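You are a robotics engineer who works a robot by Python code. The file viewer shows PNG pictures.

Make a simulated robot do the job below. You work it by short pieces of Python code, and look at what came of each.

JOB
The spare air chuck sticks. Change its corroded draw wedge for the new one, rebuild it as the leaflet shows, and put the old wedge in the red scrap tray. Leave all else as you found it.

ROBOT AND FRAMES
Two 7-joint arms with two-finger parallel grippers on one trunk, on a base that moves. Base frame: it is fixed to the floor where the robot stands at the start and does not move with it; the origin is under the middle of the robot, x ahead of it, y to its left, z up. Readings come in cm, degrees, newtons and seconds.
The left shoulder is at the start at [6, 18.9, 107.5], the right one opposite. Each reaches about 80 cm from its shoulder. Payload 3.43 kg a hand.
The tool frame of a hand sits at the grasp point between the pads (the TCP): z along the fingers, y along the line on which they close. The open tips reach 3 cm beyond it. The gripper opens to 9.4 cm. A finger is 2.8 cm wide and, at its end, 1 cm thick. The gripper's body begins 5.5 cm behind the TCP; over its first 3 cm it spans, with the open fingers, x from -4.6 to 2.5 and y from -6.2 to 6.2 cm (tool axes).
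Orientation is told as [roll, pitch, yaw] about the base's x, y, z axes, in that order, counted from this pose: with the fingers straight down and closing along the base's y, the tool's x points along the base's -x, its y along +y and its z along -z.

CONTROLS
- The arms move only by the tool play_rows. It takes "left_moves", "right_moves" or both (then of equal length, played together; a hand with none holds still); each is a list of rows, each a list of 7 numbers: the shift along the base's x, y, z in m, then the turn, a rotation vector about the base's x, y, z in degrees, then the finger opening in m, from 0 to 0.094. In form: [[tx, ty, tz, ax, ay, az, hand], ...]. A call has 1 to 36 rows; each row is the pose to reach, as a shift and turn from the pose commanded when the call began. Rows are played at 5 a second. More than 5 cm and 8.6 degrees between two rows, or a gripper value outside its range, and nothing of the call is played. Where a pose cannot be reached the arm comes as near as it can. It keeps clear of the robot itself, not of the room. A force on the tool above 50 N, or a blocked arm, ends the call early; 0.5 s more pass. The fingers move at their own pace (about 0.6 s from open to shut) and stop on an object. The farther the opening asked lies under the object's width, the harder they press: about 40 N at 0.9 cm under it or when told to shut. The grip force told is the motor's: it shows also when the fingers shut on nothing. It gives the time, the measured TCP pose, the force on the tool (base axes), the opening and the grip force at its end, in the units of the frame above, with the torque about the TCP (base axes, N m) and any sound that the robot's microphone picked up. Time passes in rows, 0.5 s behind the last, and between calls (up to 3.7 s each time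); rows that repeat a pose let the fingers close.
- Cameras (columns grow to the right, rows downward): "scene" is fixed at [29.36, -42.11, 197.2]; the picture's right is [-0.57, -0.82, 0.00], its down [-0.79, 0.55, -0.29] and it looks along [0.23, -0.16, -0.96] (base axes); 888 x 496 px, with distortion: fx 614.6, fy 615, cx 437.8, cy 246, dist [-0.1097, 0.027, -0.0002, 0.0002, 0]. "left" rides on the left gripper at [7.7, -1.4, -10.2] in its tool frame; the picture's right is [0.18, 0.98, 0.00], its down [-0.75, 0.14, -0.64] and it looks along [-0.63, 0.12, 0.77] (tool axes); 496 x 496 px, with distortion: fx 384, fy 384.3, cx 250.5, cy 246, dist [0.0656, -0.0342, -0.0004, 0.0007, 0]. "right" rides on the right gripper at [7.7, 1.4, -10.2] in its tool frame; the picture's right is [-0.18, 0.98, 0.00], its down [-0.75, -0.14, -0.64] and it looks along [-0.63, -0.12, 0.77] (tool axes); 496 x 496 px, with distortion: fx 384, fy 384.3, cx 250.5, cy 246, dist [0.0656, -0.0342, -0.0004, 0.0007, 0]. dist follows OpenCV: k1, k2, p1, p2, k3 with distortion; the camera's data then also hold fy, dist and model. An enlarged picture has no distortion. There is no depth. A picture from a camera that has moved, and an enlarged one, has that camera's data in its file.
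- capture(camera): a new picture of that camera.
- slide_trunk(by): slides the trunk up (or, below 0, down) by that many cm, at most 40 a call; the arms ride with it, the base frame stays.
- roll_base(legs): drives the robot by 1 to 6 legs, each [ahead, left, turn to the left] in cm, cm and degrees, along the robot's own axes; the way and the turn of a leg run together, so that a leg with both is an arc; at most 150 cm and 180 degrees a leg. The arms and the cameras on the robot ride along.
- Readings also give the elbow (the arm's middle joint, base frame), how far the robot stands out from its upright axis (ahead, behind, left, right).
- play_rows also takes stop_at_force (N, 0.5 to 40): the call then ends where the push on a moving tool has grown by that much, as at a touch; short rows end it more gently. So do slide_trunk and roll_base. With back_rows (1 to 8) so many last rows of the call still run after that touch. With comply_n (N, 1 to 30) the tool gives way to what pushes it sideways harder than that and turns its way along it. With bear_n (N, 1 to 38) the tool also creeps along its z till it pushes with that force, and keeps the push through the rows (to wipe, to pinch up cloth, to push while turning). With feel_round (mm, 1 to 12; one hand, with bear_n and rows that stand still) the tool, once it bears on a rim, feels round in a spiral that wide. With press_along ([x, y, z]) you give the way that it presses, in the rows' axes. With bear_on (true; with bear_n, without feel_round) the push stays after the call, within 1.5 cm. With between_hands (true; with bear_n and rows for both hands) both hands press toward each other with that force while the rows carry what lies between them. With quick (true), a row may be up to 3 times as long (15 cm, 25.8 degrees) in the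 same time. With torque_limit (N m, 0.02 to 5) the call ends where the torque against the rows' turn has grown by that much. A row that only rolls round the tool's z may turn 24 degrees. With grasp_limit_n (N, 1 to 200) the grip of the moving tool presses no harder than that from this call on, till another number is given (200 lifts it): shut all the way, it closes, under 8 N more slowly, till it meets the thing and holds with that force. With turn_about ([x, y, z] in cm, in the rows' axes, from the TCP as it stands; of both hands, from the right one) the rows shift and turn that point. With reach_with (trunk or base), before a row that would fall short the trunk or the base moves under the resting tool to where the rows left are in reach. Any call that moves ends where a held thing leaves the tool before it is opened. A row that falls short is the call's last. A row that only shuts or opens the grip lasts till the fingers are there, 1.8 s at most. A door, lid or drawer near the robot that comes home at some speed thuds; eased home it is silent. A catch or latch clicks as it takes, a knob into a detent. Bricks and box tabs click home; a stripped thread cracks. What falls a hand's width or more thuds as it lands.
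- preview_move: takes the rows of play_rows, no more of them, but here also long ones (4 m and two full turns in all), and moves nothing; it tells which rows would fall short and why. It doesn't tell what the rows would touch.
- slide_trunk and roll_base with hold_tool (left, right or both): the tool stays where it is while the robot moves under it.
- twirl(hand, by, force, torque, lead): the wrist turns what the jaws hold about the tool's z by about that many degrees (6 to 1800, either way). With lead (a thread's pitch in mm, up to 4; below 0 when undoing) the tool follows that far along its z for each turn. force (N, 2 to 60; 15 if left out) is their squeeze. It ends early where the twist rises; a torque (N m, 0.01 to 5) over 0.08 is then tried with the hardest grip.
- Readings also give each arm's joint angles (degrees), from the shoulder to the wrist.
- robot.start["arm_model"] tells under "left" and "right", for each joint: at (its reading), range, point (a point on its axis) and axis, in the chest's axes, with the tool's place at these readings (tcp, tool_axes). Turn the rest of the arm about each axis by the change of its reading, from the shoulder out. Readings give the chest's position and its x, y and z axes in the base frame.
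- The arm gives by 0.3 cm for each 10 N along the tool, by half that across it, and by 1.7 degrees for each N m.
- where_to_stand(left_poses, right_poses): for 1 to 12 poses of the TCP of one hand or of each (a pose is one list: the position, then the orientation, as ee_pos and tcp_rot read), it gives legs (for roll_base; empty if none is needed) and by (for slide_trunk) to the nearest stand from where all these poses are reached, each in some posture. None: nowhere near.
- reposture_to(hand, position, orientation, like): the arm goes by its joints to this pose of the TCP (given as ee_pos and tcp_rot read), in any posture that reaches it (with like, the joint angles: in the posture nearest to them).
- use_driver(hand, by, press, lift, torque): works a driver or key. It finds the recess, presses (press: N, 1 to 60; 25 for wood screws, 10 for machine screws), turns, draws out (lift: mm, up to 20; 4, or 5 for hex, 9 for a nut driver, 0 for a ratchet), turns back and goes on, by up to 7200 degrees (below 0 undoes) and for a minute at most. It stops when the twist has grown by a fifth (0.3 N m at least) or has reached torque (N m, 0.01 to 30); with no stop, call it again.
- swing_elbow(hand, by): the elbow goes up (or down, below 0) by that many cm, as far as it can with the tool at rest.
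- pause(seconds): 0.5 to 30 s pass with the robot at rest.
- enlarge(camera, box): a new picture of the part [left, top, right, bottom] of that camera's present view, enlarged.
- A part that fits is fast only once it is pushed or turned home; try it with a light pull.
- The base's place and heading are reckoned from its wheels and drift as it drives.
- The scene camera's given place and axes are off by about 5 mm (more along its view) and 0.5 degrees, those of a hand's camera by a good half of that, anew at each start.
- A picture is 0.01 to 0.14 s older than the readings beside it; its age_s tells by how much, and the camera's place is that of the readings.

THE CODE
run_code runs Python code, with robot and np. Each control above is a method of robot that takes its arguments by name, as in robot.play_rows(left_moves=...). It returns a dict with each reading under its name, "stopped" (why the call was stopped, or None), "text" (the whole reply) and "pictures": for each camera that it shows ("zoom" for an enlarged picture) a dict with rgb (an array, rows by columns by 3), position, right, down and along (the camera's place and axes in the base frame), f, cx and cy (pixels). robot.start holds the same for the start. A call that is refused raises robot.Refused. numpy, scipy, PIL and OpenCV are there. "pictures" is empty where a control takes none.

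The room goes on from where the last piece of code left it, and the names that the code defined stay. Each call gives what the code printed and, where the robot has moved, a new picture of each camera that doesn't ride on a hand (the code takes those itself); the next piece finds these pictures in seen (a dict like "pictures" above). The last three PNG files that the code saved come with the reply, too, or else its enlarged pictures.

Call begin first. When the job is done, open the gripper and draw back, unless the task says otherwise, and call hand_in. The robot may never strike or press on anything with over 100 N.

Request:
begin()

```text
The code runs in /workdir/runs/start0.
clock: 0.0
left_ee_pos: [34.75, -3.7, 101.62]
left_tcp_rot: [0.1, 0.0, 0.0]
left_force: [-0.5, 0.9, -0.6]
left_moment: [0.01, -0.02, 0.0]
left_grip_width: 9.42
left_grip_force: 0.0
left_joint angles: [-38.0, 16.5, 3.8, 108.6, 0.0, 51.2, 38.0]
left_elbow: [16.38, 10.7, 136.45]
right_ee_pos: [14.3, -43.94, 104.45]
right_tcp_rot: [0.0, -0.1, -0.1]
right_force: [-0.3, -0.4, 0.4]
right_moment: [0.01, 0.02, 0.0]
right_grip_width: 9.41
right_grip_force: 0.0
right_joint angles: [71.6, 1.7, -5.0, 132.4, 0.0, 50.8, -71.6]
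right_elbow: [6.97, -21.59, 139.49]
trunk travel left (down, up): [-64.7, 34.3]
robot x, y, heading: [0.13, -0.16, 0.0]
stands out: [40.2, 23.0, 28.0, 50.1]
chest position: [0.18, -0.09, 107.49]
chest axes: [[1.0, 0.0, -0.0004], [0.0, 1.0, 0.0011], [0.0004, -0.0011, 1.0]]
at 0 s; pictures: scene
```

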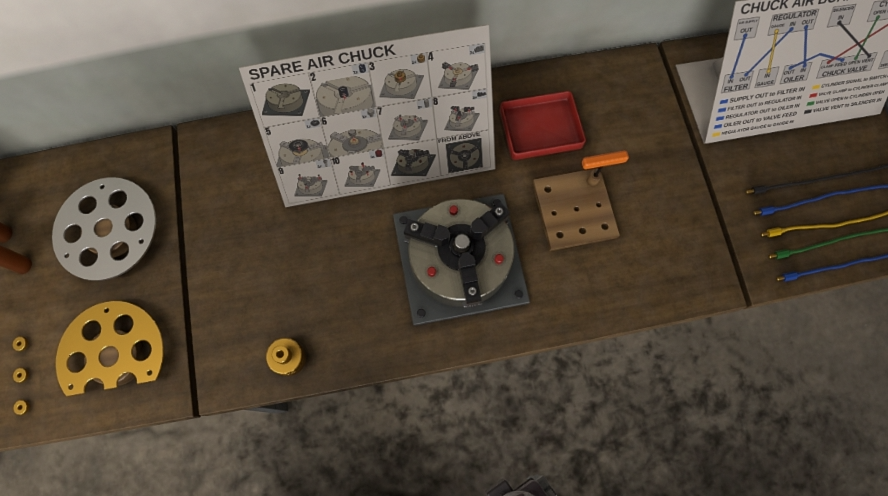

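```python
from PIL import Image
import os
def save(p,name): Image.fromarray(p['rgb']).save(name)
r=robot.enlarge(camera='scene',box=[235,20,505,210]); save(r['pictures']['zoom'],'a.png'); print(r['pictures']['zoom']['rgb'].shape)
r=robot.enlarge(camera='scene',box=[385,170,545,330]); save(r['pictures']['zoom'],'b.png')
r=robot.enlarge(camera='scene',box=[490,85,650,255]); save(r['pictures']['zoom'],'c.png')
print(r['text'])
print(robot.start.keys())
print(robot.start['arm_model'])
print({k:v for k,v in robot.start['pictures']['scene'].items() if k!='rgb'})
```

```text
(498, 888, 3)
2.88 times; it has an f, cx and cy of its own
dict_keys(['stopped', 'text', 'clock', 'left_ee_pos', 'left_tcp_rot', 'left_force', 'left_moment', 'left_grip_width', 'left_grip_force', 'left_joint angles', 'left_elbow', 'right_ee_pos', 'right_tcp_rot', 'right_force', 'right_moment', 'right_grip_width', 'right_grip_force', 'right_joint angles', 'right_elbow', 'trunk travel left (down, up)', 'robot x, y, heading', 'stands out', 'chest position', 'chest axes', 'pictures', 'arm_model'])
{'left': {'at': [-38.02, 16.47, 3.75, 108.59, 0.0, 51.2, 38.02], 'range': [[-129.0, 129.0], [-18.0, 155.0], [-26.0, 95.0], [2.0, 147.0], [-164.0, 164.0], [-115.0, 55.0], [-172.0, 172.0]], 'point': [[5.96, 18.99, -9.98], [5.95, 19.0, 0.02], [9.49, 16.25, 15.25], [16.37, 10.88, 28.96], [23.4, 5.38, 26.25], [34.7, -3.46, 14.73], [34.7, -3.46, 7.73]], 'axis': [[-0.0004, 0.0011, 1.0], [0.6159, 0.7878, -0.0006], [0.6159, 0.7878, -0.0006], [0.6159, 0.7878, -0.0006], [-0.6142, 0.4807, 0.6259], [0.6159, 0.7878, -0.0006], [-0.0004, 0.001, 1.0]], 'slides': [False, False, False, False, False, False, False], 'tcp': [34.7, -3.48, -5.77], 'tool_axes': [[-1.0, 0.0001, -0.0004], [0.0001, 1.0, -0.001], [0.0004, -0.001, -1.0]]}, 'right':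 {'at': [71.62, 1.73, -4.97, 132.44, -0.01, 50.77, -71.61], 'range': [[-129.0, 129.0], [-18.0, 155.0], [-26.0, 95.0], [2.0, 147.0], [-164.0, 164.0], [-115.0, 55.0], [-172.0, 172.0]], 'point': [[5.96, -18.77, -9.94], [5.95, -18.76, 0.06], [6.1, -19.2, 15.93], [6.9, -21.62, 31.98], [9.71, -30.07, 29.21], [14.21, -43.6, 17.6], [14.21, -43.62, 10.6]], 'axis': [[0.0004, -0.0011, -1.0], [0.949, 0.3154, 0.0001], [0.949, 0.3154, 0.0001], [0.949, 0.3154, 0.0001], [0.2447, -0.7361, -0.6311], [0.9489, 0.3155, -0.0001], [0.0004, -0.0016, -1.0]], 'slides': [False, False, False, False, False, False, False], 'tcp': [14.22, -43.64, -2.9], 'tool_axes': [[-1.0, 0.0, -0.0004], [0.0, 1.0, -0.0016], [0.0004, -0.0016, -1.0]]}}
{'position': array([ 29.36, -42.11, 197.2 ]), 'right': array([-0.5706, -0.8212,  0.    ]), 'down': array([-0.787 ,  0.5468, -0.2858]), 'along': array([ 0.2347, -0.1631, -0.9583]), 'f': 614.6, 'cx': 437.8, 'cy': 246.0, 'fy': 615.0, 'dist': array([-0.1097,  0.027 , -0.0002,  0.0002,  0.    ]), 'model': 'radial', 'age_s': 0.024}
at 0 s; pictures: a.png, b.png, c.png
```

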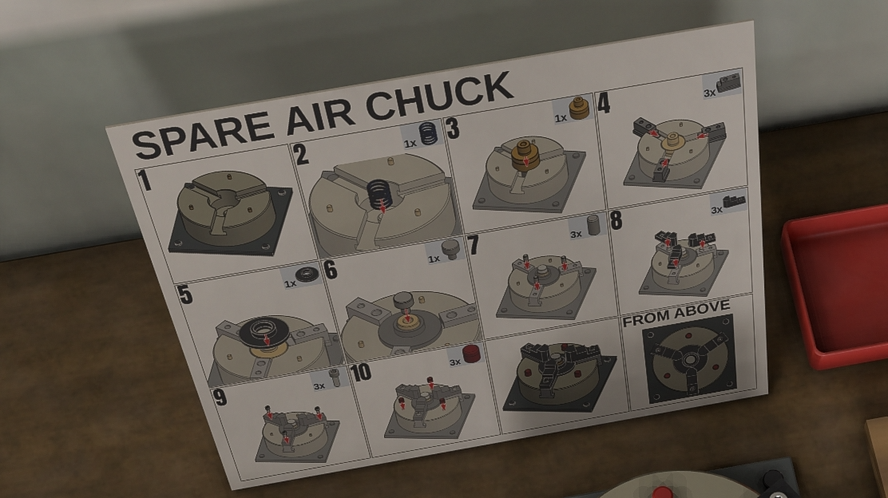

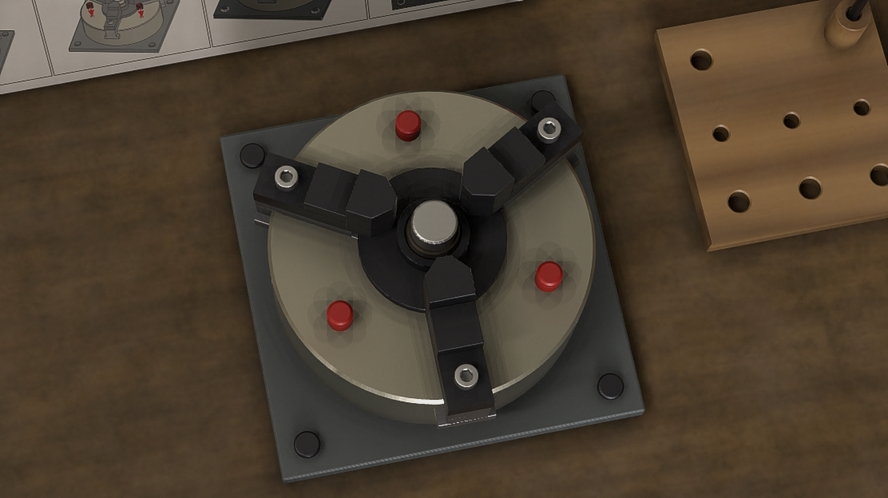

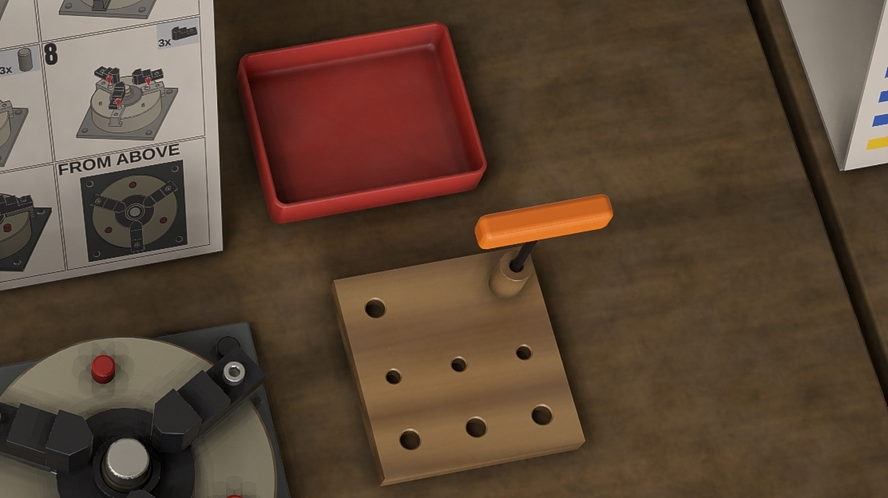

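```python
r=robot.enlarge(camera='scene',box=[250,58,385,133]); save(r['pictures']['zoom'],'a.png');print(r['text'])
r=robot.enlarge(camera='scene',box=[370,35,500,115]); save(r['pictures']['zoom'],'b.png')
r=robot.enlarge(camera='scene',box=[262,108,392,182]); save(r['pictures']['zoom'],'c.png')
```

```text
6.37 times; it has an f, cx and cy of its own
at 0 s; pictures: a.png, b.png, c.png
```

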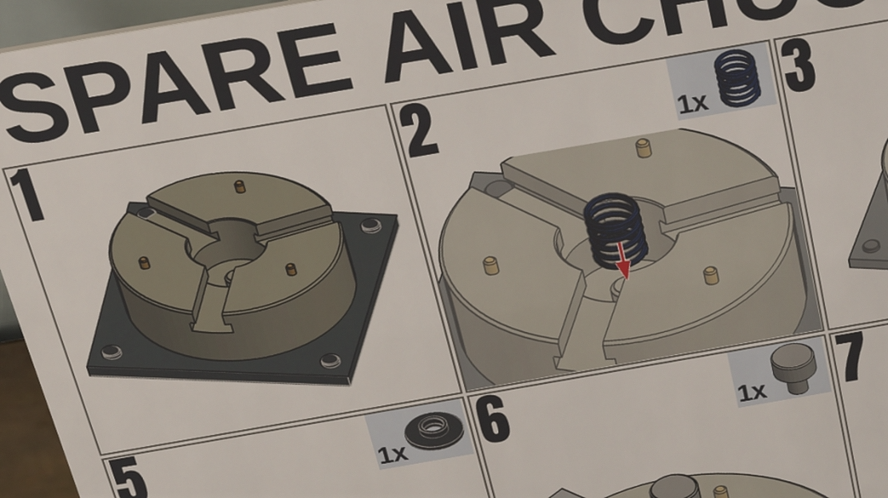

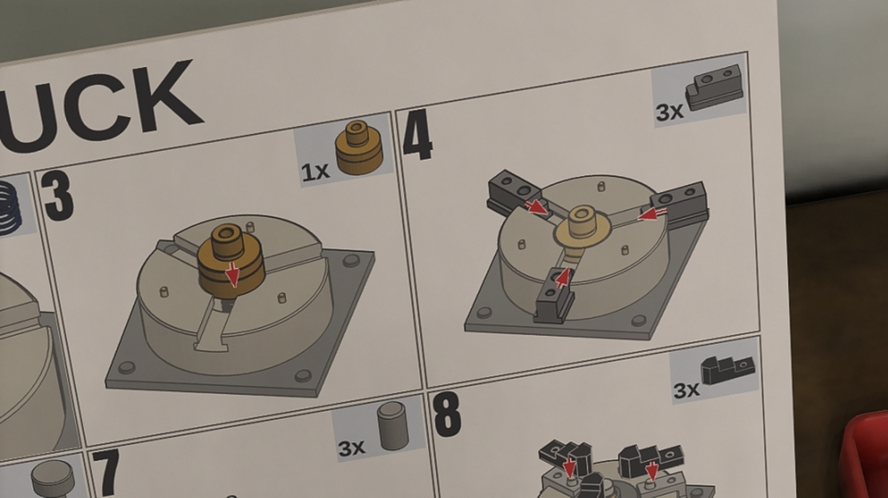

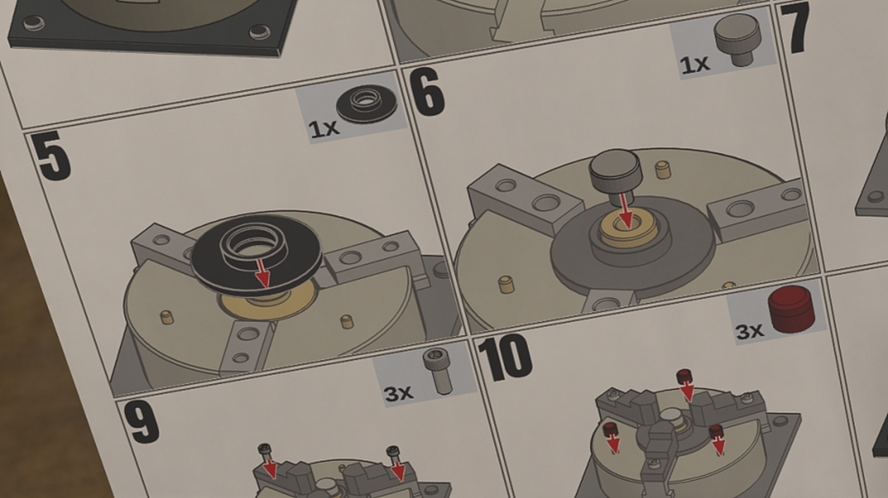

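```python
r=robot.enlarge(camera='scene',box=[370,88,505,180]); save(r['pictures']['zoom'],'a.png');print(r['text'])
r=robot.enlarge(camera='scene',box=[275,145,400,212]); save(r['pictures']['zoom'],'b.png')
r=robot.enlarge(camera='scene',box=[230,315,350,395]); save(r['pictures']['zoom'],'c.png')
```

```text
5.35 times; it has an f, cx and cy of its own
at 0 s; pictures: a.png, b.png, c.png
```

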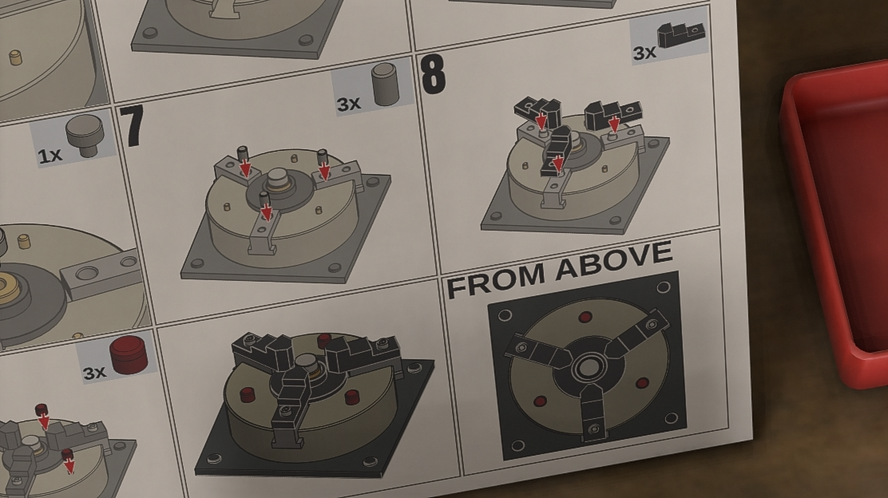

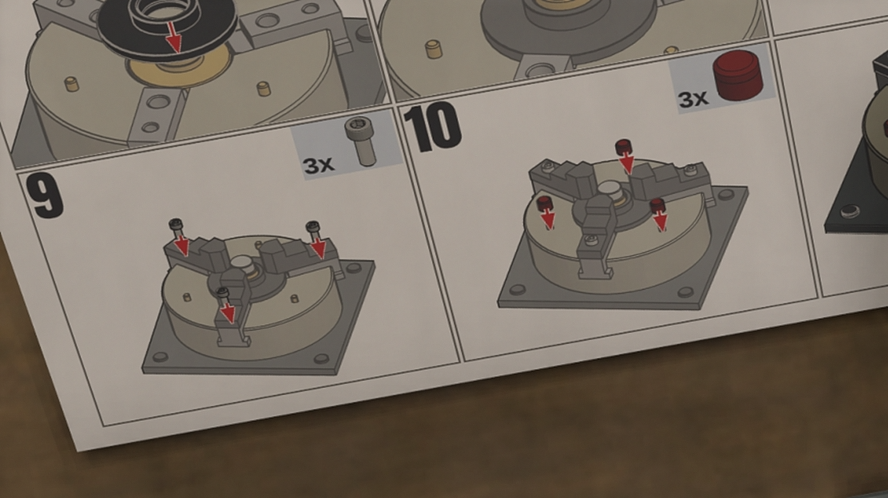

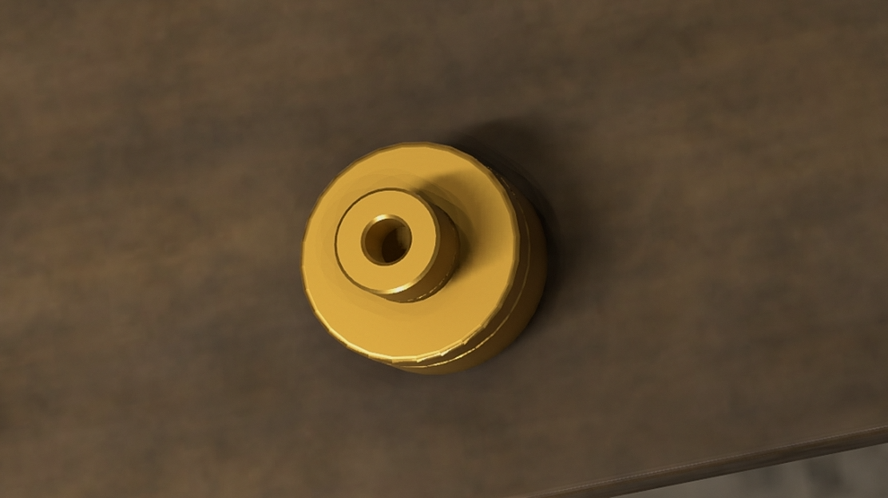

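```python
import time, cv2
from scipy.spatial.transform import Rotation as Rot
np.set_printoptions(precision=2,suppress=True,linewidth=150)
def Kd(p):
    K=np.array([[p['f'],0,p['cx']],[0,p.get('fy',p['f']),p['cy']],[0,0,1.]])
    d=np.array(p.get('dist',np.zeros(5)) if p.get('dist') is not None else np.zeros(5),float)
    return K,d
def ray(p,u,v):
    K,d=Kd(p)
    x,y=cv2.undistortPoints(np.array([[[u,v]]],float),K,d)[0,0]
    w=np.array(p['along'])+x*np.array(p['right'])+y*np.array(p['down'])
    return np.array(p['position'],float),w/np.linalg.norm(w)
def onz(p,u,v,z):
    o,w=ray(p,u,v); return o+w*(z-o[2])/w[2]
def proj(p,X):
    K,d=Kd(p)
    X=np.atleast_2d(np.array(X,float))-p['position']
    C=np.stack([X@p['right'],X@p['down'],X@p['along']],1)
    return cv2.projectPoints(C,np.zeros(3),np.zeros(3),K,d)[0][:,0,:].squeeze()
def tri(obs):
    A=np.zeros((3,3));b=np.zeros(3);R=[]
    for p,u,v in obs:
        o,w=ray(p,u,v);M=np.eye(3)-np.outer(w,w);A+=M;b+=M@o;R.append((M,o))
    X=np.linalg.solve(A,b)
    return X,np.array([np.linalg.norm(M@(X-o)) for M,o in R])
S0=robot.start['pictures']['scene']
for z in (75,85,95):
    print(z,[ (n,onz(S0,u,v,z)) for n,u,v in [('chuck',462,245),('wedge',285,357),('edgeL',200,415),('edgeR',748,305),('rack',577,212),('tray',543,125),('leafL',286,206),('leafR',495,171)]])
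a=robot.capture(camera='left');b=robot.capture(camera='right')
save(a['pictures']['left'],'a.png');save(b['pictures']['right'],'b.png')
print(a['text']); print(a.keys())
```

```text
75 [('chuck', array([ 56.6 , -67.16,  75.  ])), ('wedge', array([ 57.72, -24.82,  75.  ])), ('edgeL', array([57.51, -4.84, 75.  ])), ('edgeR', array([  12.09, -108.46,   75.  ])), ('rack', array([ 48.61, -91.46,  75.  ])), ('tray', array([ 68.97, -98.09,  75.  ])), ('leafL', array([ 85.05, -41.41,  75.  ])), ('leafR', array([ 66.11, -82.68,  75.  ]))]
85 [('chuck', array([ 54.37, -65.11,  85.  ])), ('wedge', array([ 55.4 , -26.23,  85.  ])), ('edgeL', array([55.21, -7.89, 85.  ])), ('edgeR', array([  13.5 , -103.03,   85.  ])), ('rack', array([ 47.04, -87.42,  85.  ])), ('tray', array([ 65.73, -93.51,  85.  ])), ('leafL', array([ 80.5 , -41.47,  85.  ])), ('leafR', array([ 63.1 , -79.36,  85.  ]))]
95 [('chuck', array([ 52.14, -63.06,  95.  ])), ('wedge', array([ 53.08, -27.65,  95.  ])), ('edgeL', array([ 52.9 , -10.94,  95.  ])), ('edgeR', array([ 14.92, -97.6 ,  95.  ])), ('rack', array([ 45.46, -83.38,  95.  ])), ('tray', array([ 62.49, -88.93,  95.  ])), ('leafL', array([ 75.94, -41.52,  95.  ])), ('leafR', array([ 60.09, -76.04,  95.  ]))]
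taken
dict_keys(['stopped', 'text', 'taken', 'pictures'])
at 0 s; pictures: a.png, b.png
```

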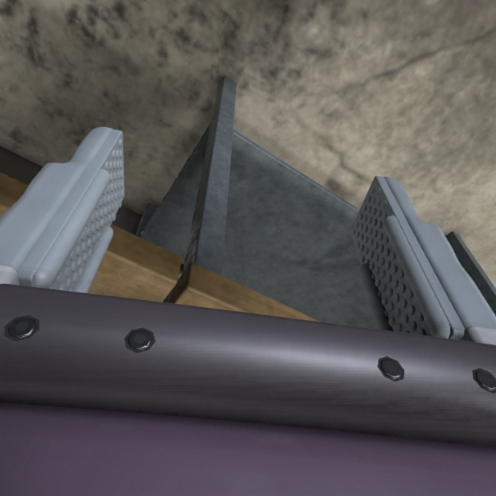

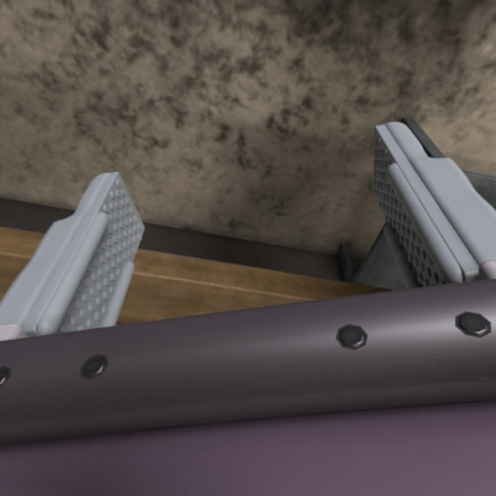

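```python
R0=np.diag([-1.,1,-1])
ST=dict(robot.start)
def upd(r):
    for k,v in r.items():
        if k not in('pictures',): ST[k]=v
    return r
def RM(rpy): return Rot.from_euler('xyz',rpy,degrees=True).as_matrix()@R0
def RPY(R): return Rot.from_matrix(R@R0.T).as_euler('xyz',degrees=True)
def pose(h): return np.array(ST[h+'_ee_pos'],float),RM(ST[h+'_tcp_rot'])
GR={'left':0.094,'right':0.094}
def brief(h,r=None):
    print(h,'pos',np.array(ST[h+'_ee_pos']),'rot',np.array(ST[h+'_tcp_rot']),'F',ST[h+'_force'],'M',ST[h+'_moment'],'w',ST[h+'_grip_width'],'gf',ST[h+'_grip_force'],'stop',ST.get('stopped'))
def mkrows(dp,rv,g,step=3.0,astep=7.0,hold=0):
    dp=np.array(dp,float);rv=np.array(rv,float)
    n=int(max(1,np.ceil(np.linalg.norm(dp)/step),np.ceil(np.linalg.norm(rv)/astep)))
    rows=[list(dp/100*(i+1)/n)+list(rv*(i+1)/n)+[g] for i in range(n)]
    return rows+[rows[-1]]*hold
def play(h,rows,**kw):
    r=upd(robot.play_rows(**{h+'_moves':[[float(x) for x in row] for row in rows]},**kw)); return r
r=upd(robot.slide_trunk(by=15)); print(r['text'])
r=play('left',mkrows([5,-12,0],[0,0,-24],0.094)); print(r['text']); print(r['pictures'].keys())
L1=robot.capture(camera='left')['pictures']['left']; save(L1,'a.png')
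```

```text
clock: 2.4
left_ee_pos: [34.78, -3.59, 116.49]
left_tcp_rot: [0.1, 0.1, 0.0]
left_force: [-0.1, -0.2, -0.2]
left_moment: [0.04, 0.03, -0.01]
left_grip_width: 9.42
left_grip_force: 0.2
left_joint angles: [-38.1, 16.9, 2.8, 109.0, -0.1, 51.4, 38.1]
left_elbow: [16.28, 10.63, 151.28]
right_ee_pos: [14.33, -43.81, 119.32]
right_tcp_rot: [0.1, 0.0, -0.1]
right_force: [-0.2, -1.2, -0.1]
right_moment: [0.02, 0.0, 0.0]
right_grip_width: 9.41
right_grip_force: 0.0
right_joint angles: [71.6, 1.6, -4.9, 132.3, 0.0, 51.1, -71.5]
right_elbow: [6.77, -21.47, 154.24]
trunk travel left (down, up): [-79.7, 19.3]
robot x, y, heading: [0.13, -0.16, 0.0]
stands out: [40.1, 23.0, 28.0, 50.1]
chest position: [-0.05, -0.18, 122.37]
chest axes: [[1.0, 0.0, -0.0004], [0.0, 1.0, 0.0011], [0.0004, -0.0011, 1.0]]
clock: 4.2
left_ee_pos: [36.96, -8.6, 116.37]
left_tcp_rot: [-0.3, 0.0, -10.4]
left_force: [-0.1, 0.3, -0.8]
left_moment: [0.01, -0.04, 0.0]
left_grip_width: 9.42
left_grip_force: 0.0
left_joint angles: [-41.4, 25.1, 1.1, 98.2, 0.3, 55.3, 30.8]
left_elbow: [18.66, 7.6, 149.04]
left hand out of reach, approached as far as the arm can: row 3 (row 3: joint 6 at its end (1 is at the shoulder); short by 2.2 cm and 4.0 degrees)
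right_ee_pos: [14.34, -43.8, 119.36]
right_tcp_rot: [0.1, 0.0, -0.1]
right_force: [-0.1, -0.3, -0.8]
right_moment: [0.03, 0.01, 0.01]
right_grip_width: 9.41
right_grip_force: 0.1
right_joint angles: [71.5, 1.6, -4.9, 132.3, 0.0, 51.1, -71.5]
right_elbow: [7.21, -21.71, 153.97]
left joints allow a turn about the tool's z of: [200.0, -140.0]
trunk travel left (down, up): [-79.7, 19.3]
robot x, y, heading: [0.13, -0.16, 0.0]
stands out: [42.3, 23.0, 28.0, 50.1]
chest position: [-0.03, -0.19, 122.38]
chest axes: [[1.0, 0.0, -0.0006], [0.0, 1.0, 0.0012], [0.0006, -0.0012, 1.0]]
dict_keys([])
at 4 s; pictures: scene, a.png
```

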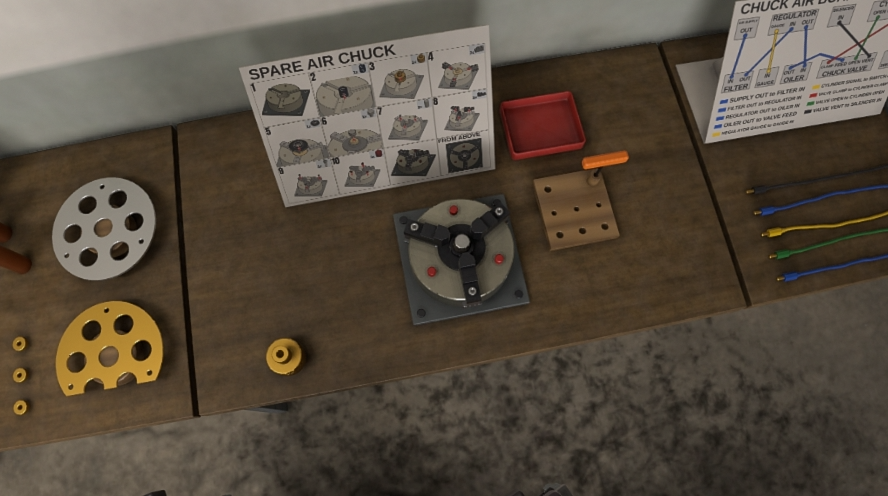

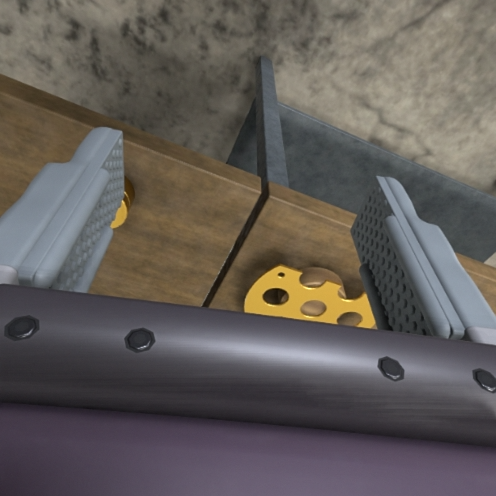

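```python
print(tri([(S0,196,416),(L1,268,195)]))
print(tri([(S0,70,388),(L1,282,275)]))
X,_=tri([(S0,196,416),(L1,268,195)])
zt=X[2]
for n,u,v in [('chuck',462,258),('wedge',287,358),('edgeL',200,415),('edgeR',748,305),('rack',577,212),('tray',543,125),('leafL',286,206),('leafR',495,171)]: print(n,onz(S0,u,v,zt))
```

```text
(array([56.03, -6.39, 83.3 ]), array([0.3, 0.3]))
(array([65.38,  0.04, 94.93]), array([6.13, 6.13]))
chuck [ 52.62 -63.94  83.3 ]
wedge [ 55.42 -26.21  83.3 ]
edgeL [55.6  -7.37 83.3 ]
edgeR [  13.26 -103.95   83.3 ]
rack [ 47.3  -88.11  83.3 ]
tray [ 66.28 -94.29  83.3 ]
leafL [ 81.27 -41.46  83.3 ]
leafR [ 63.61 -79.92  83.3 ]
at 4 s; pictures: none, as the robot has not moved
```

```python
r=upd(robot.roll_base(legs=[[0,0,-23.7],[5,-30,0]])); print(r['text'])
L1=robot.capture(camera='left')['pictures']['left']; save(L1,'a.png')
R1=robot.capture(camera='right')['pictures']['right']; save(R1,'b.png')
```

```text
clock: 8.1
left_ee_pos: [21.85, -53.12, 116.53]
left_tcp_rot: [-0.2, 0.0, -34.7]
left_force: [0.7, -0.6, 0.1]
left_moment: [0.01, 0.0, 0.02]
left_grip_width: 9.42
left_grip_force: 0.0
left_joint angles: [-41.5, 25.2, 1.1, 98.1, 0.3, 55.4, 30.9]
left_elbow: [12.09, -30.59, 149.6]
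right_ee_pos: [-13.24, -75.97, 119.29]
right_tcp_rot: [0.2, 0.1, -24.5]
right_force: [-0.2, 0.3, 0.3]
right_moment: [-0.03, -0.02, 0.02]
right_grip_width: 9.41
right_grip_force: 0.2
right_joint angles: [71.6, 1.7, -4.9, 132.2, 0.0, 51.1, -71.6]
right_elbow: [-10.71, -52.74, 154.29]
trunk travel left (down, up): [-79.5, 19.5]
robot x, y, heading: [-8.37, -30.02, -24.4]
stands out: [42.3, 26.5, 27.8, 50.3]
chest position: [-8.15, -30.18, 122.34]
chest axes: [[0.9104, -0.4138, -0.0007], [0.4138, 0.9103, 0.0026], [-0.0004, -0.0027, 1.0]]
at 8 s; pictures: scene, a.png, b.png
```

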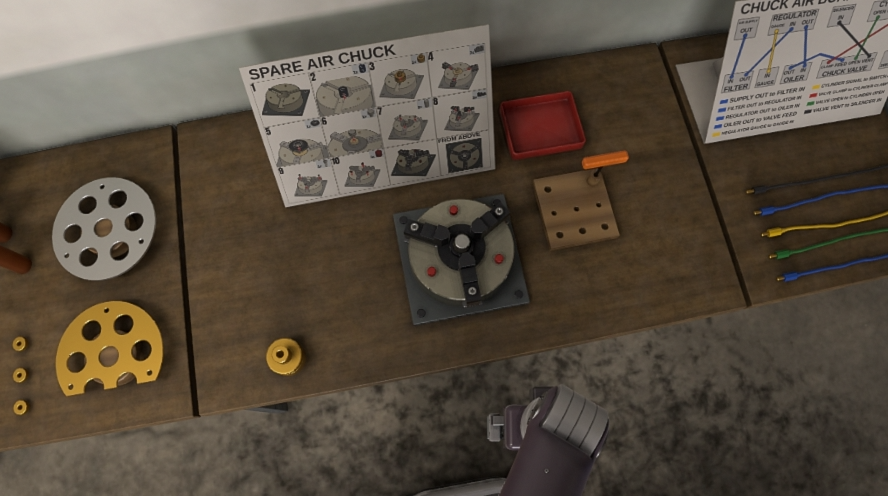

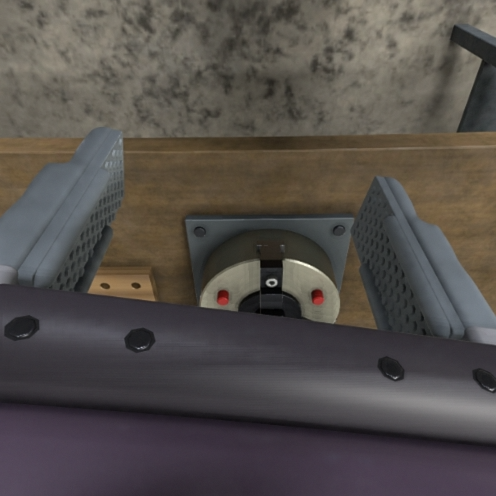

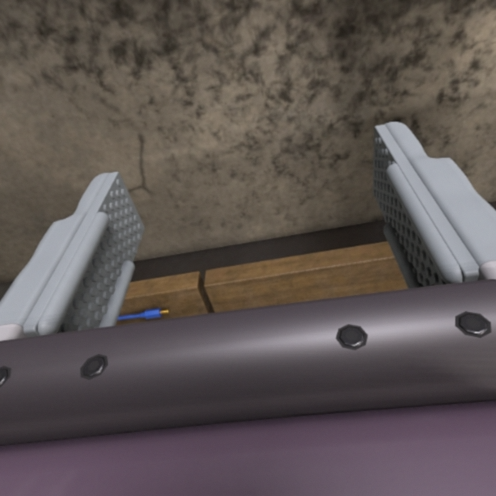

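```python
r=play('right',mkrows([3,-1,0],[0,0,80],0.094,astep=8)); brief('right')
R1=robot.capture(camera='right')['pictures']['right']; save(R1,'b.png')
print(r['text'])
```

```text
right pos [-10.32 -76.64 119.61] rot [ 0.3  0.  55.5] F [0.4, 0.5, -0.2] M [-0.01, 0.03, 0.0] w 9.41 gf 0.0 stop None
clock: 11.0
left_ee_pos: [22.03, -53.05, 116.42]
left_tcp_rot: [-0.3, 0.0, -34.7]
left_force: [-0.2, -0.7, -0.6]
left_moment: [-0.02, -0.01, 0.01]
left_grip_width: 9.42
left_grip_force: 0.1
left_joint angles: [-41.4, 25.2, 1.1, 98.0, 0.3, 55.4, 30.9]
left_elbow: [12.09, -30.59, 149.6]
right_ee_pos: [-10.32, -76.64, 119.61]
right_tcp_rot: [0.3, 0.0, 55.5]
right_force: [0.4, 0.5, -0.2]
right_moment: [-0.01, 0.03, 0.0]
right_grip_width: 9.41
right_grip_force: 0.0
right_joint angles: [64.9, 1.7, -3.3, 129.9, -0.4, 51.7, -144.5]
right_elbow: [-10.43, -53.0, 154.41]
right joints allow a turn about the tool's z of: [310.0, -20.0]
trunk travel left (down, up): [-79.5, 19.5]
robot x, y, heading: [-8.37, -30.01, -24.4]
stands out: [42.3, 26.5, 28.0, 53.5]
chest position: [-8.1, -30.13, 122.3]
chest axes: [[0.9104, -0.4138, -0.0006], [0.4138, 0.9104, 0.0012], [0.0, -0.0013, 1.0]]
at 11 s; pictures: scene, b.png
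```

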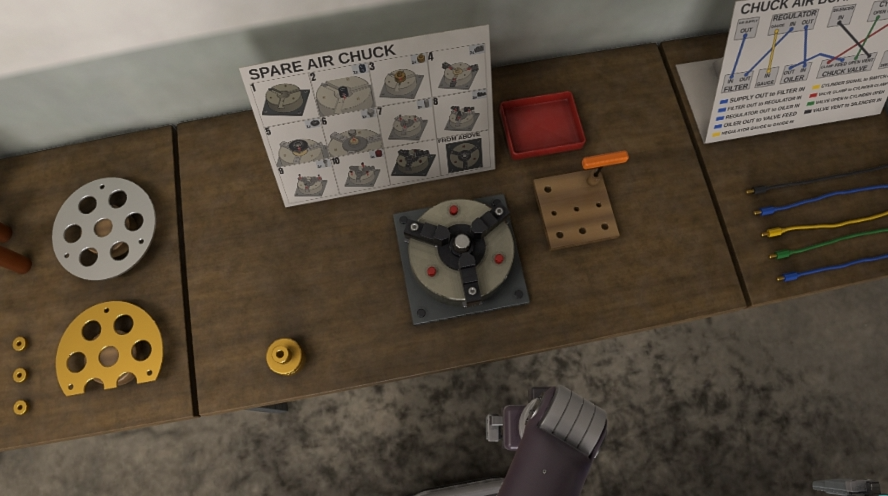

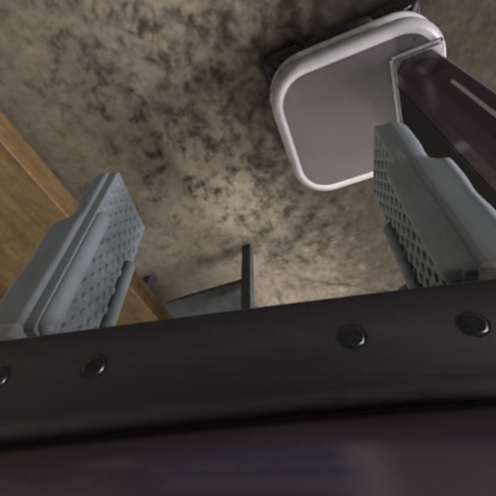

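```python
def torobot(X):
    x,y,th=ST['robot x, y, heading'];th=np.radians(th);d=np.array(X[:2])-[x,y]
    return np.array([d[0]*np.cos(th)+d[1]*np.sin(th),-d[0]*np.sin(th)+d[1]*np.cos(th),X[2]])
for z in (20,30,40):
    print(z,[torobot(onz(R1,u,v,z)) for u,v in [(271,95),(300,182),(392,60),(400,120)]])
print('foot',torobot(onz(R1,247,245,3)))
print('edge',[torobot(onz(R1,u,v,83)) for u,v in [(0,125),(70,205),(165,315)]])
print('edge',[torobot(onz(L1,u,v,83)) for u,v in [(0,153),(250,150),(490,147)]])
print('plate',[torobot(onz(L1,u,v,84.5)) for u,v in [(186,219),(354,218)]])
print('plate',[torobot(onz(S0,u,v,84.5)) for u,v in [(528,302),(413,324)]])
print('edge',[torobot(onz(S0,u,v,83)) for u,v in [(200,415),(748,305)]])
```

```text
20 [array([ 22.09, -14.51,  20.  ]), array([22.09, 14.84, 20.  ]), array([-10.18, -11.41,  20.  ]), array([-10.32,   5.64,  20.  ])]
30 [array([ 21.43, -17.8 ,  30.  ]), array([21.43,  8.87, 30.  ]), array([ -7.91, -14.99,  30.  ]), array([-8.03,  0.51, 30.  ])]
40 [array([ 20.76, -21.1 ,  40.  ]), array([20.76,  2.9 , 40.  ]), array([ -5.63, -18.56,  40.  ]), array([-5.74, -4.62, 40.  ])]
foot [52.82 46.43  3.  ]
edge [array([ 50.31, -43.43,  83.  ]), array([ 49.85, -30.8 ,  83.  ]), array([48.95, -4.66, 83.  ])]
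edge [array([ 51.01, -38.9 ,  83.  ]), array([50.26, -8.68, 83.  ]), array([50.  , 19.88, 83.  ])]
plate [array([ 59.55, -17.26,  84.5 ]), array([59.29,  5.25, 84.5 ])]
plate [array([ 58.64, -16.11,  84.5 ]), array([58.46,  5.72, 84.5 ])]
edge [array([48.93, 47.15, 83.  ]), array([ 50.27, -58.56,  83.  ])]
at 11 s; pictures: none, as the robot has not moved
```

```python
r=play('right',mkrows([0,0,0],[0,0,-80],0.094,astep=8)); brief('right')
r=upd(robot.slide_trunk(by=9))
r=upd(robot.roll_base(legs=[[27,0,0]])); print(r['text'])
L1=robot.capture(camera='left')['pictures']['left']; save(L1,'a.png')
R1=robot.capture(camera='right')['pictures']['right']; save(R1,'b.png')
```

```text
right pos [-10.12 -76.62 119.5 ] rot [  0.2   0.1 -24.5] F [-0.1, -0.1, 0.4] M [-0.01, 0.0, -0.03] w 9.41 gf 0.1 stop None
clock: 17.5
left_ee_pos: [47.44, -64.35, 125.35]
left_tcp_rot: [-0.3, 0.1, -34.7]
left_force: [0.6, -0.4, -0.2]
left_moment: [0.03, -0.02, 0.0]
left_grip_width: 9.42
left_grip_force: 0.2
left_joint angles: [-41.4, 25.0, 1.5, 97.9, 0.3, 55.4, 30.9]
left_elbow: [37.27, -41.76, 158.25]
right_ee_pos: [15.32, -88.0, 128.34]
right_tcp_rot: [0.3, 0.1, -24.3]
right_force: [0.2, -0.4, -0.2]
right_moment: [-0.03, -0.01, 0.0]
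right_grip_width: 9.41
right_grip_force: 0.0
right_joint angles: [65.0, 1.9, -3.0, 129.6, 0.1, 51.7, -65.2]
right_elbow: [14.85, -64.81, 163.29]
trunk travel left (down, up): [-88.6, 10.4]
robot x, y, heading: [17.22, -41.13, -24.3]
stands out: [42.4, 25.9, 28.0, 49.7]
chest position: [17.42, -41.47, 131.37]
chest axes: [[0.9102, -0.4141, -0.0017], [0.4141, 0.9102, 0.0013], [0.001, -0.0019, 1.0]]
at 17 s; pictures: scene, a.png, b.png
```

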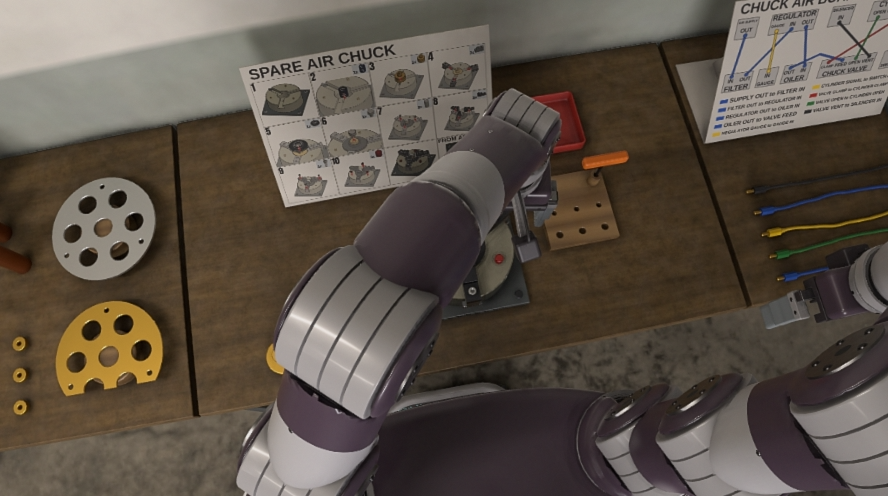

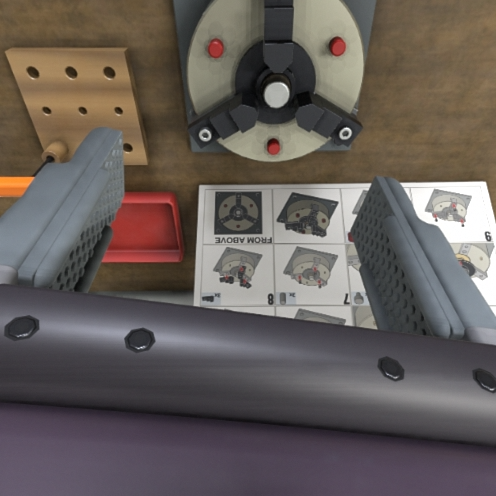

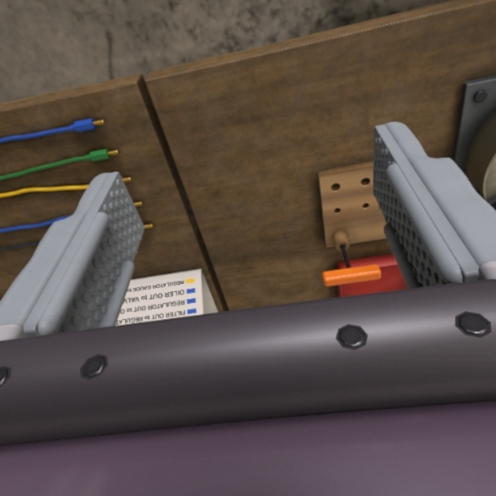

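```python
TH0=-24.0; OW=np.array([53.5,-64.0,0.0]); RW=Rot.from_euler('z',TH0,degrees=True).as_matrix()
def toW(X): return RW.T@(np.array(X,float)-OW)
def frW(X): return RW@np.array(X,float)+OW
def picW(p):
    q=dict(p); q['position']=toW(p['position'])
    for k in('right','down','along'): q[k]=RW.T@np.array(p[k])
    return q
def pose(h): return toW(ST[h+'_ee_pos']),RW.T@RM(ST[h+'_tcp_rot'])
def brief(h):
    p,R=pose(h)
    print(h,'pos',p,'rpy',RPY(R).round(1),'F',(RW.T@np.array(ST[h+'_force'])).round(1),'M',(RW.T@np.array(ST[h+'_moment'])).round(2),'w',ST[h+'_grip_width'],'gf',ST[h+'_grip_force'],'stop',ST.get('stopped'))
def extra(r):
    keys=('clock','left_','right_','trunk travel','robot x','stands out','chest ','left joints','right joints')
    for l in r['text'].split('\n'):
        if not l.startswith(keys): print('  >>',l)
def play(h,rows,**kw):
    rr=[[float(x) for x in list(RW@np.array(row[:3]))+list(RW@np.array(row[3:6]))+[row[6]]] for row in rows]
    for k in('turn_about','press_along'):
        if k in kw: kw[k]=[float(x) for x in RW@np.array(kw[k],float)]
    r=upd(robot.play_rows(**{h+'_moves':rr},**kw)); GR[h]=rows[-1][6]; extra(r); return r
def move(h,dp=(0,0,0),rv=(0,0,0),g=None,step=3.0,astep=7.0,hold=0,**kw):
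    g=GR[h] if g is None else g
    return play(h,mkrows(dp,rv,g,step,astep,hold),**kw)
def goto(h,p=None,rpy=None,g=None,R=None,**kw):
    p0,Rc=pose(h)
    if R is None: R=Rc if rpy is None else RM(rpy)
    dp=np.zeros(3) if p is None else np.array(p,float)-p0
    rv=Rot.from_matrix(R@Rc.T).as_rotvec(degrees=True)
    return move(h,dp,rv,g,**kw)
def cap(c,name=None):
    p=picW(robot.capture(camera=c)['pictures'][c])
    if name: save(p,name)
    return p
def zoom(c,box,name=None):
    p=picW(robot.enlarge(camera=c,box=[int(round(x)) for x in box])['pictures']['zoom'])
    if name: save(p,name)
    return p
brief('left');brief('right')
L1=picW(L1);R1=picW(R1);S0w=picW(S0)
print(tri([(L1,276,93),(S0w,461.5,241)]))
print(tri([(L1,32,73),(R1,366,184)]))
goto('left',[-5,20,120],[0,0,-10]);brief('left')
L2=cap('left','a.png')
```

```text
left pos [ -5.39  -2.78 125.35] rpy [ -0.3   0.1 -10.7] F [ 0.7 -0.1 -0.2] M [ 0.04 -0.01  0.  ] w 9.42 gf 0.2 stop None
right pos [-25.12 -37.45 128.34] rpy [ 0.3  0.1 -0.3] F [ 0.3 -0.3 -0.2] M [-0.02 -0.02  0.  ] w 9.41 gf 0.0 stop None
(array([ 0.23, -0.08, 92.84]), array([0.48, 0.48]))
(array([ -1.54, -25.8 ,  91.49]), array([0.82, 0.82]))
left pos [ -5.16  19.8  119.98] rpy [ -0.2  -0.1 -10.5] F [-0.4  0.9  0.4] M [ 0.02 -0.01 -0.01] w 9.42 gf 0.1 stop None
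at 20 s; pictures: scene, a.png
```

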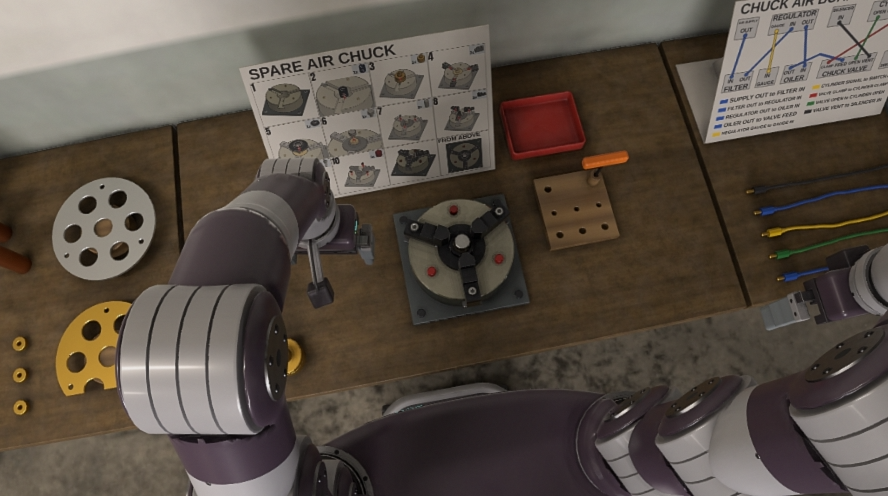

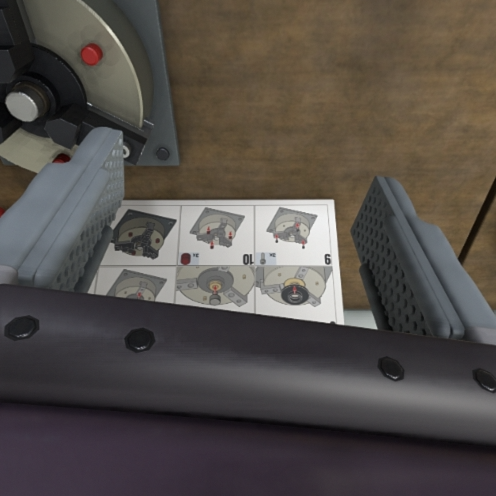

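```python
goto('left',[-2,12,118],[0,-28,-4]);brief('left')
L2=cap('left','a.png')
```

```text
left pos [ -2.07  12.15 118.03] rpy [  0.1 -27.8  -4. ] F [-0.6 -0.5  0.3] M [-0.02  0.02 -0.04] w 9.42 gf 0.1 stop None
at 22 s; pictures: scene, a.png
```

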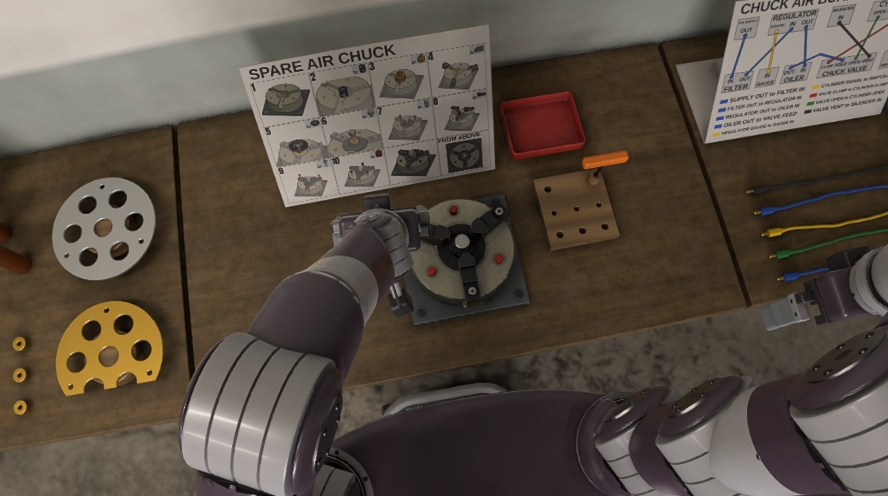

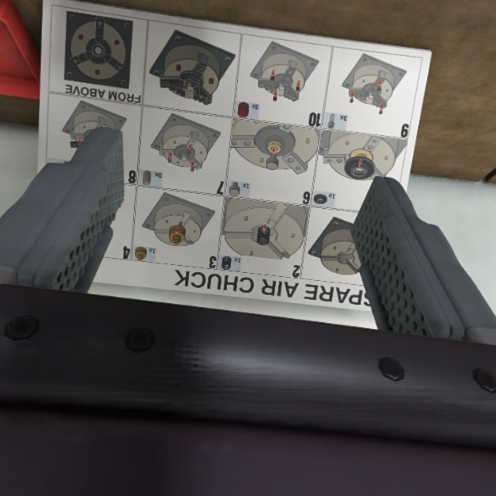

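```python
goto('left',[0,3,116],[0,-28,-4]);brief('left')
L2=cap('left')
def zr(c,box,name):
    p=zoom(c,box); Image.fromarray(p['rgb'][::-1,::-1]).save(name); return p
save(L2,'a.png')
zr('left',[140,180,250,290],'b.png')
zr('left',[240,180,350,290],'c.png')
```

```text
left pos [  0.19   3.05 116.03] rpy [ -0.2 -28.1  -3.5] F [-0.3  0.3  0.4] M [-0.01  0.02  0.03] w 9.42 gf 0.1 stop None
at 23 s; pictures: scene, a.png, b.png, c.png
```

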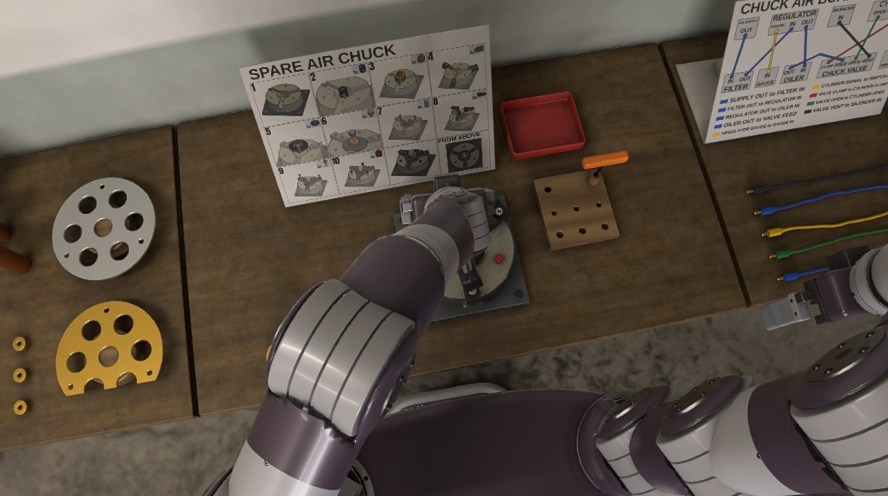

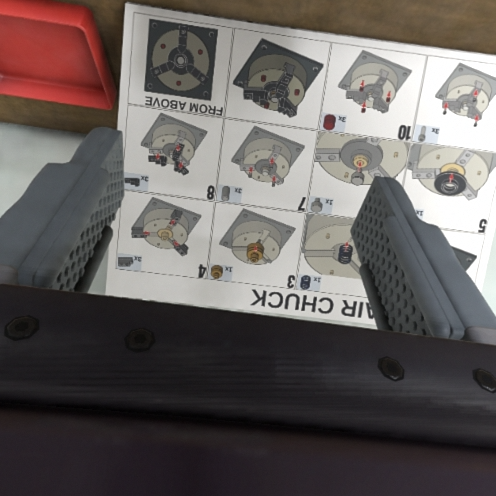

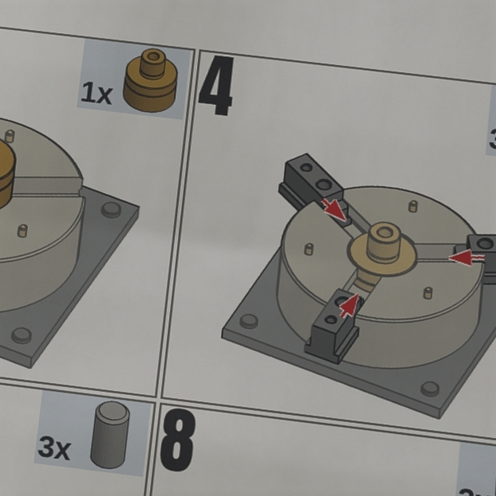

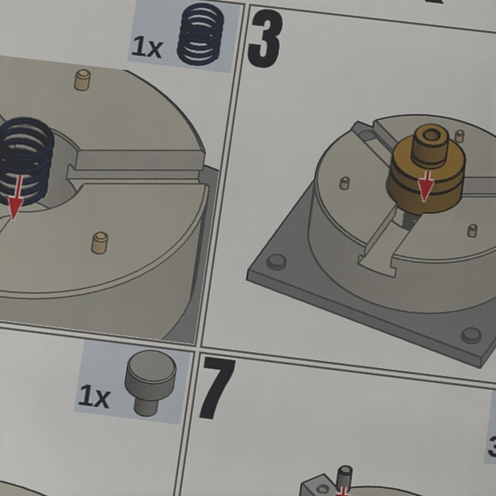

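```python
zr('left',[105,215,175,285],'a.png')
zr('left',[118,105,218,205],'b.png')
zr('left',[230,30,330,130],'c.png')
```

```text
at 23 s; pictures: a.png, b.png, c.png
```

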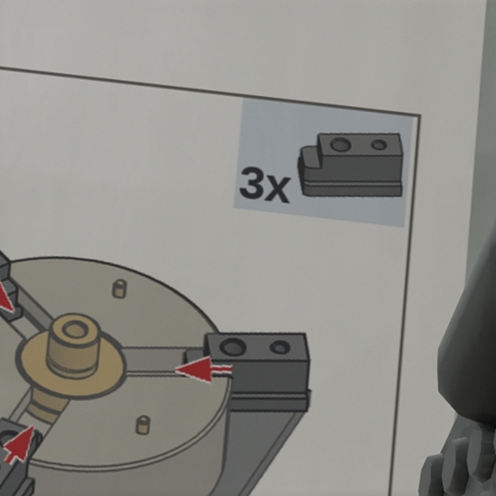

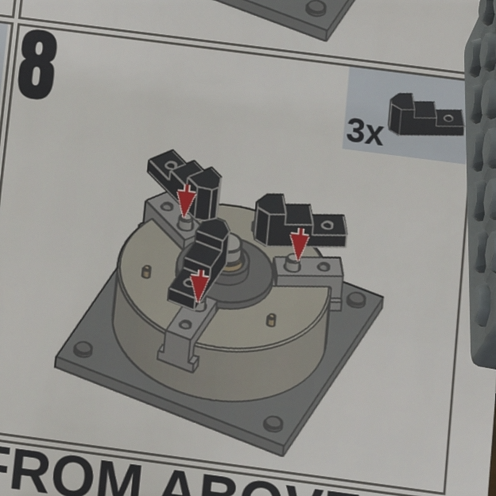

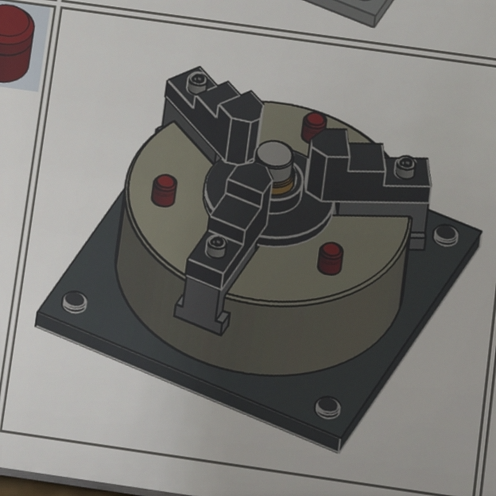

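```python
goto('left',[-10,32,116],[0,0,-10]);brief('left')
print('key',tri([(R1,352,273),(S0w,605,158)]))
goto('right',[-12,-20,114],[0,0,10]);brief('right')
V=[]
V.append(cap('right','a.png'))
goto('right',[-5,0,108],[0,0,10]);brief('right')
V.append(cap('right','b.png'))
print(ST['right_joint angles'])
```

```text
left pos [-10.1   32.16 116.1 ] rpy [-0.1 -0.1 -9.8] F [ 0.7 -0.   0.6] M [-0.    0.01  0.04] w 9.42 gf 0.1 stop None
key (array([  9.5 , -28.54,  96.21]), array([0.28, 0.28]))
right pos [-11.75 -20.28 113.86] rpy [ 0.1  0.  10.1] F [ 0.2  0.4 -0.5] M [ 0.01 -0.02 -0.01] w 9.41 gf 0.2 stop None
right pos [ -5.09   0.39 108.19] rpy [ 0.   0.  10.1] F [ 0.7  0.1 -0.1] M [-0.02  0.02  0.03] w 9.41 gf 0.1 stop None
[-23.2, 29.6, 17.0, 114.3, -0.1, 19.1, 12.8]
at 33 s; pictures: scene, a.png, b.png
```

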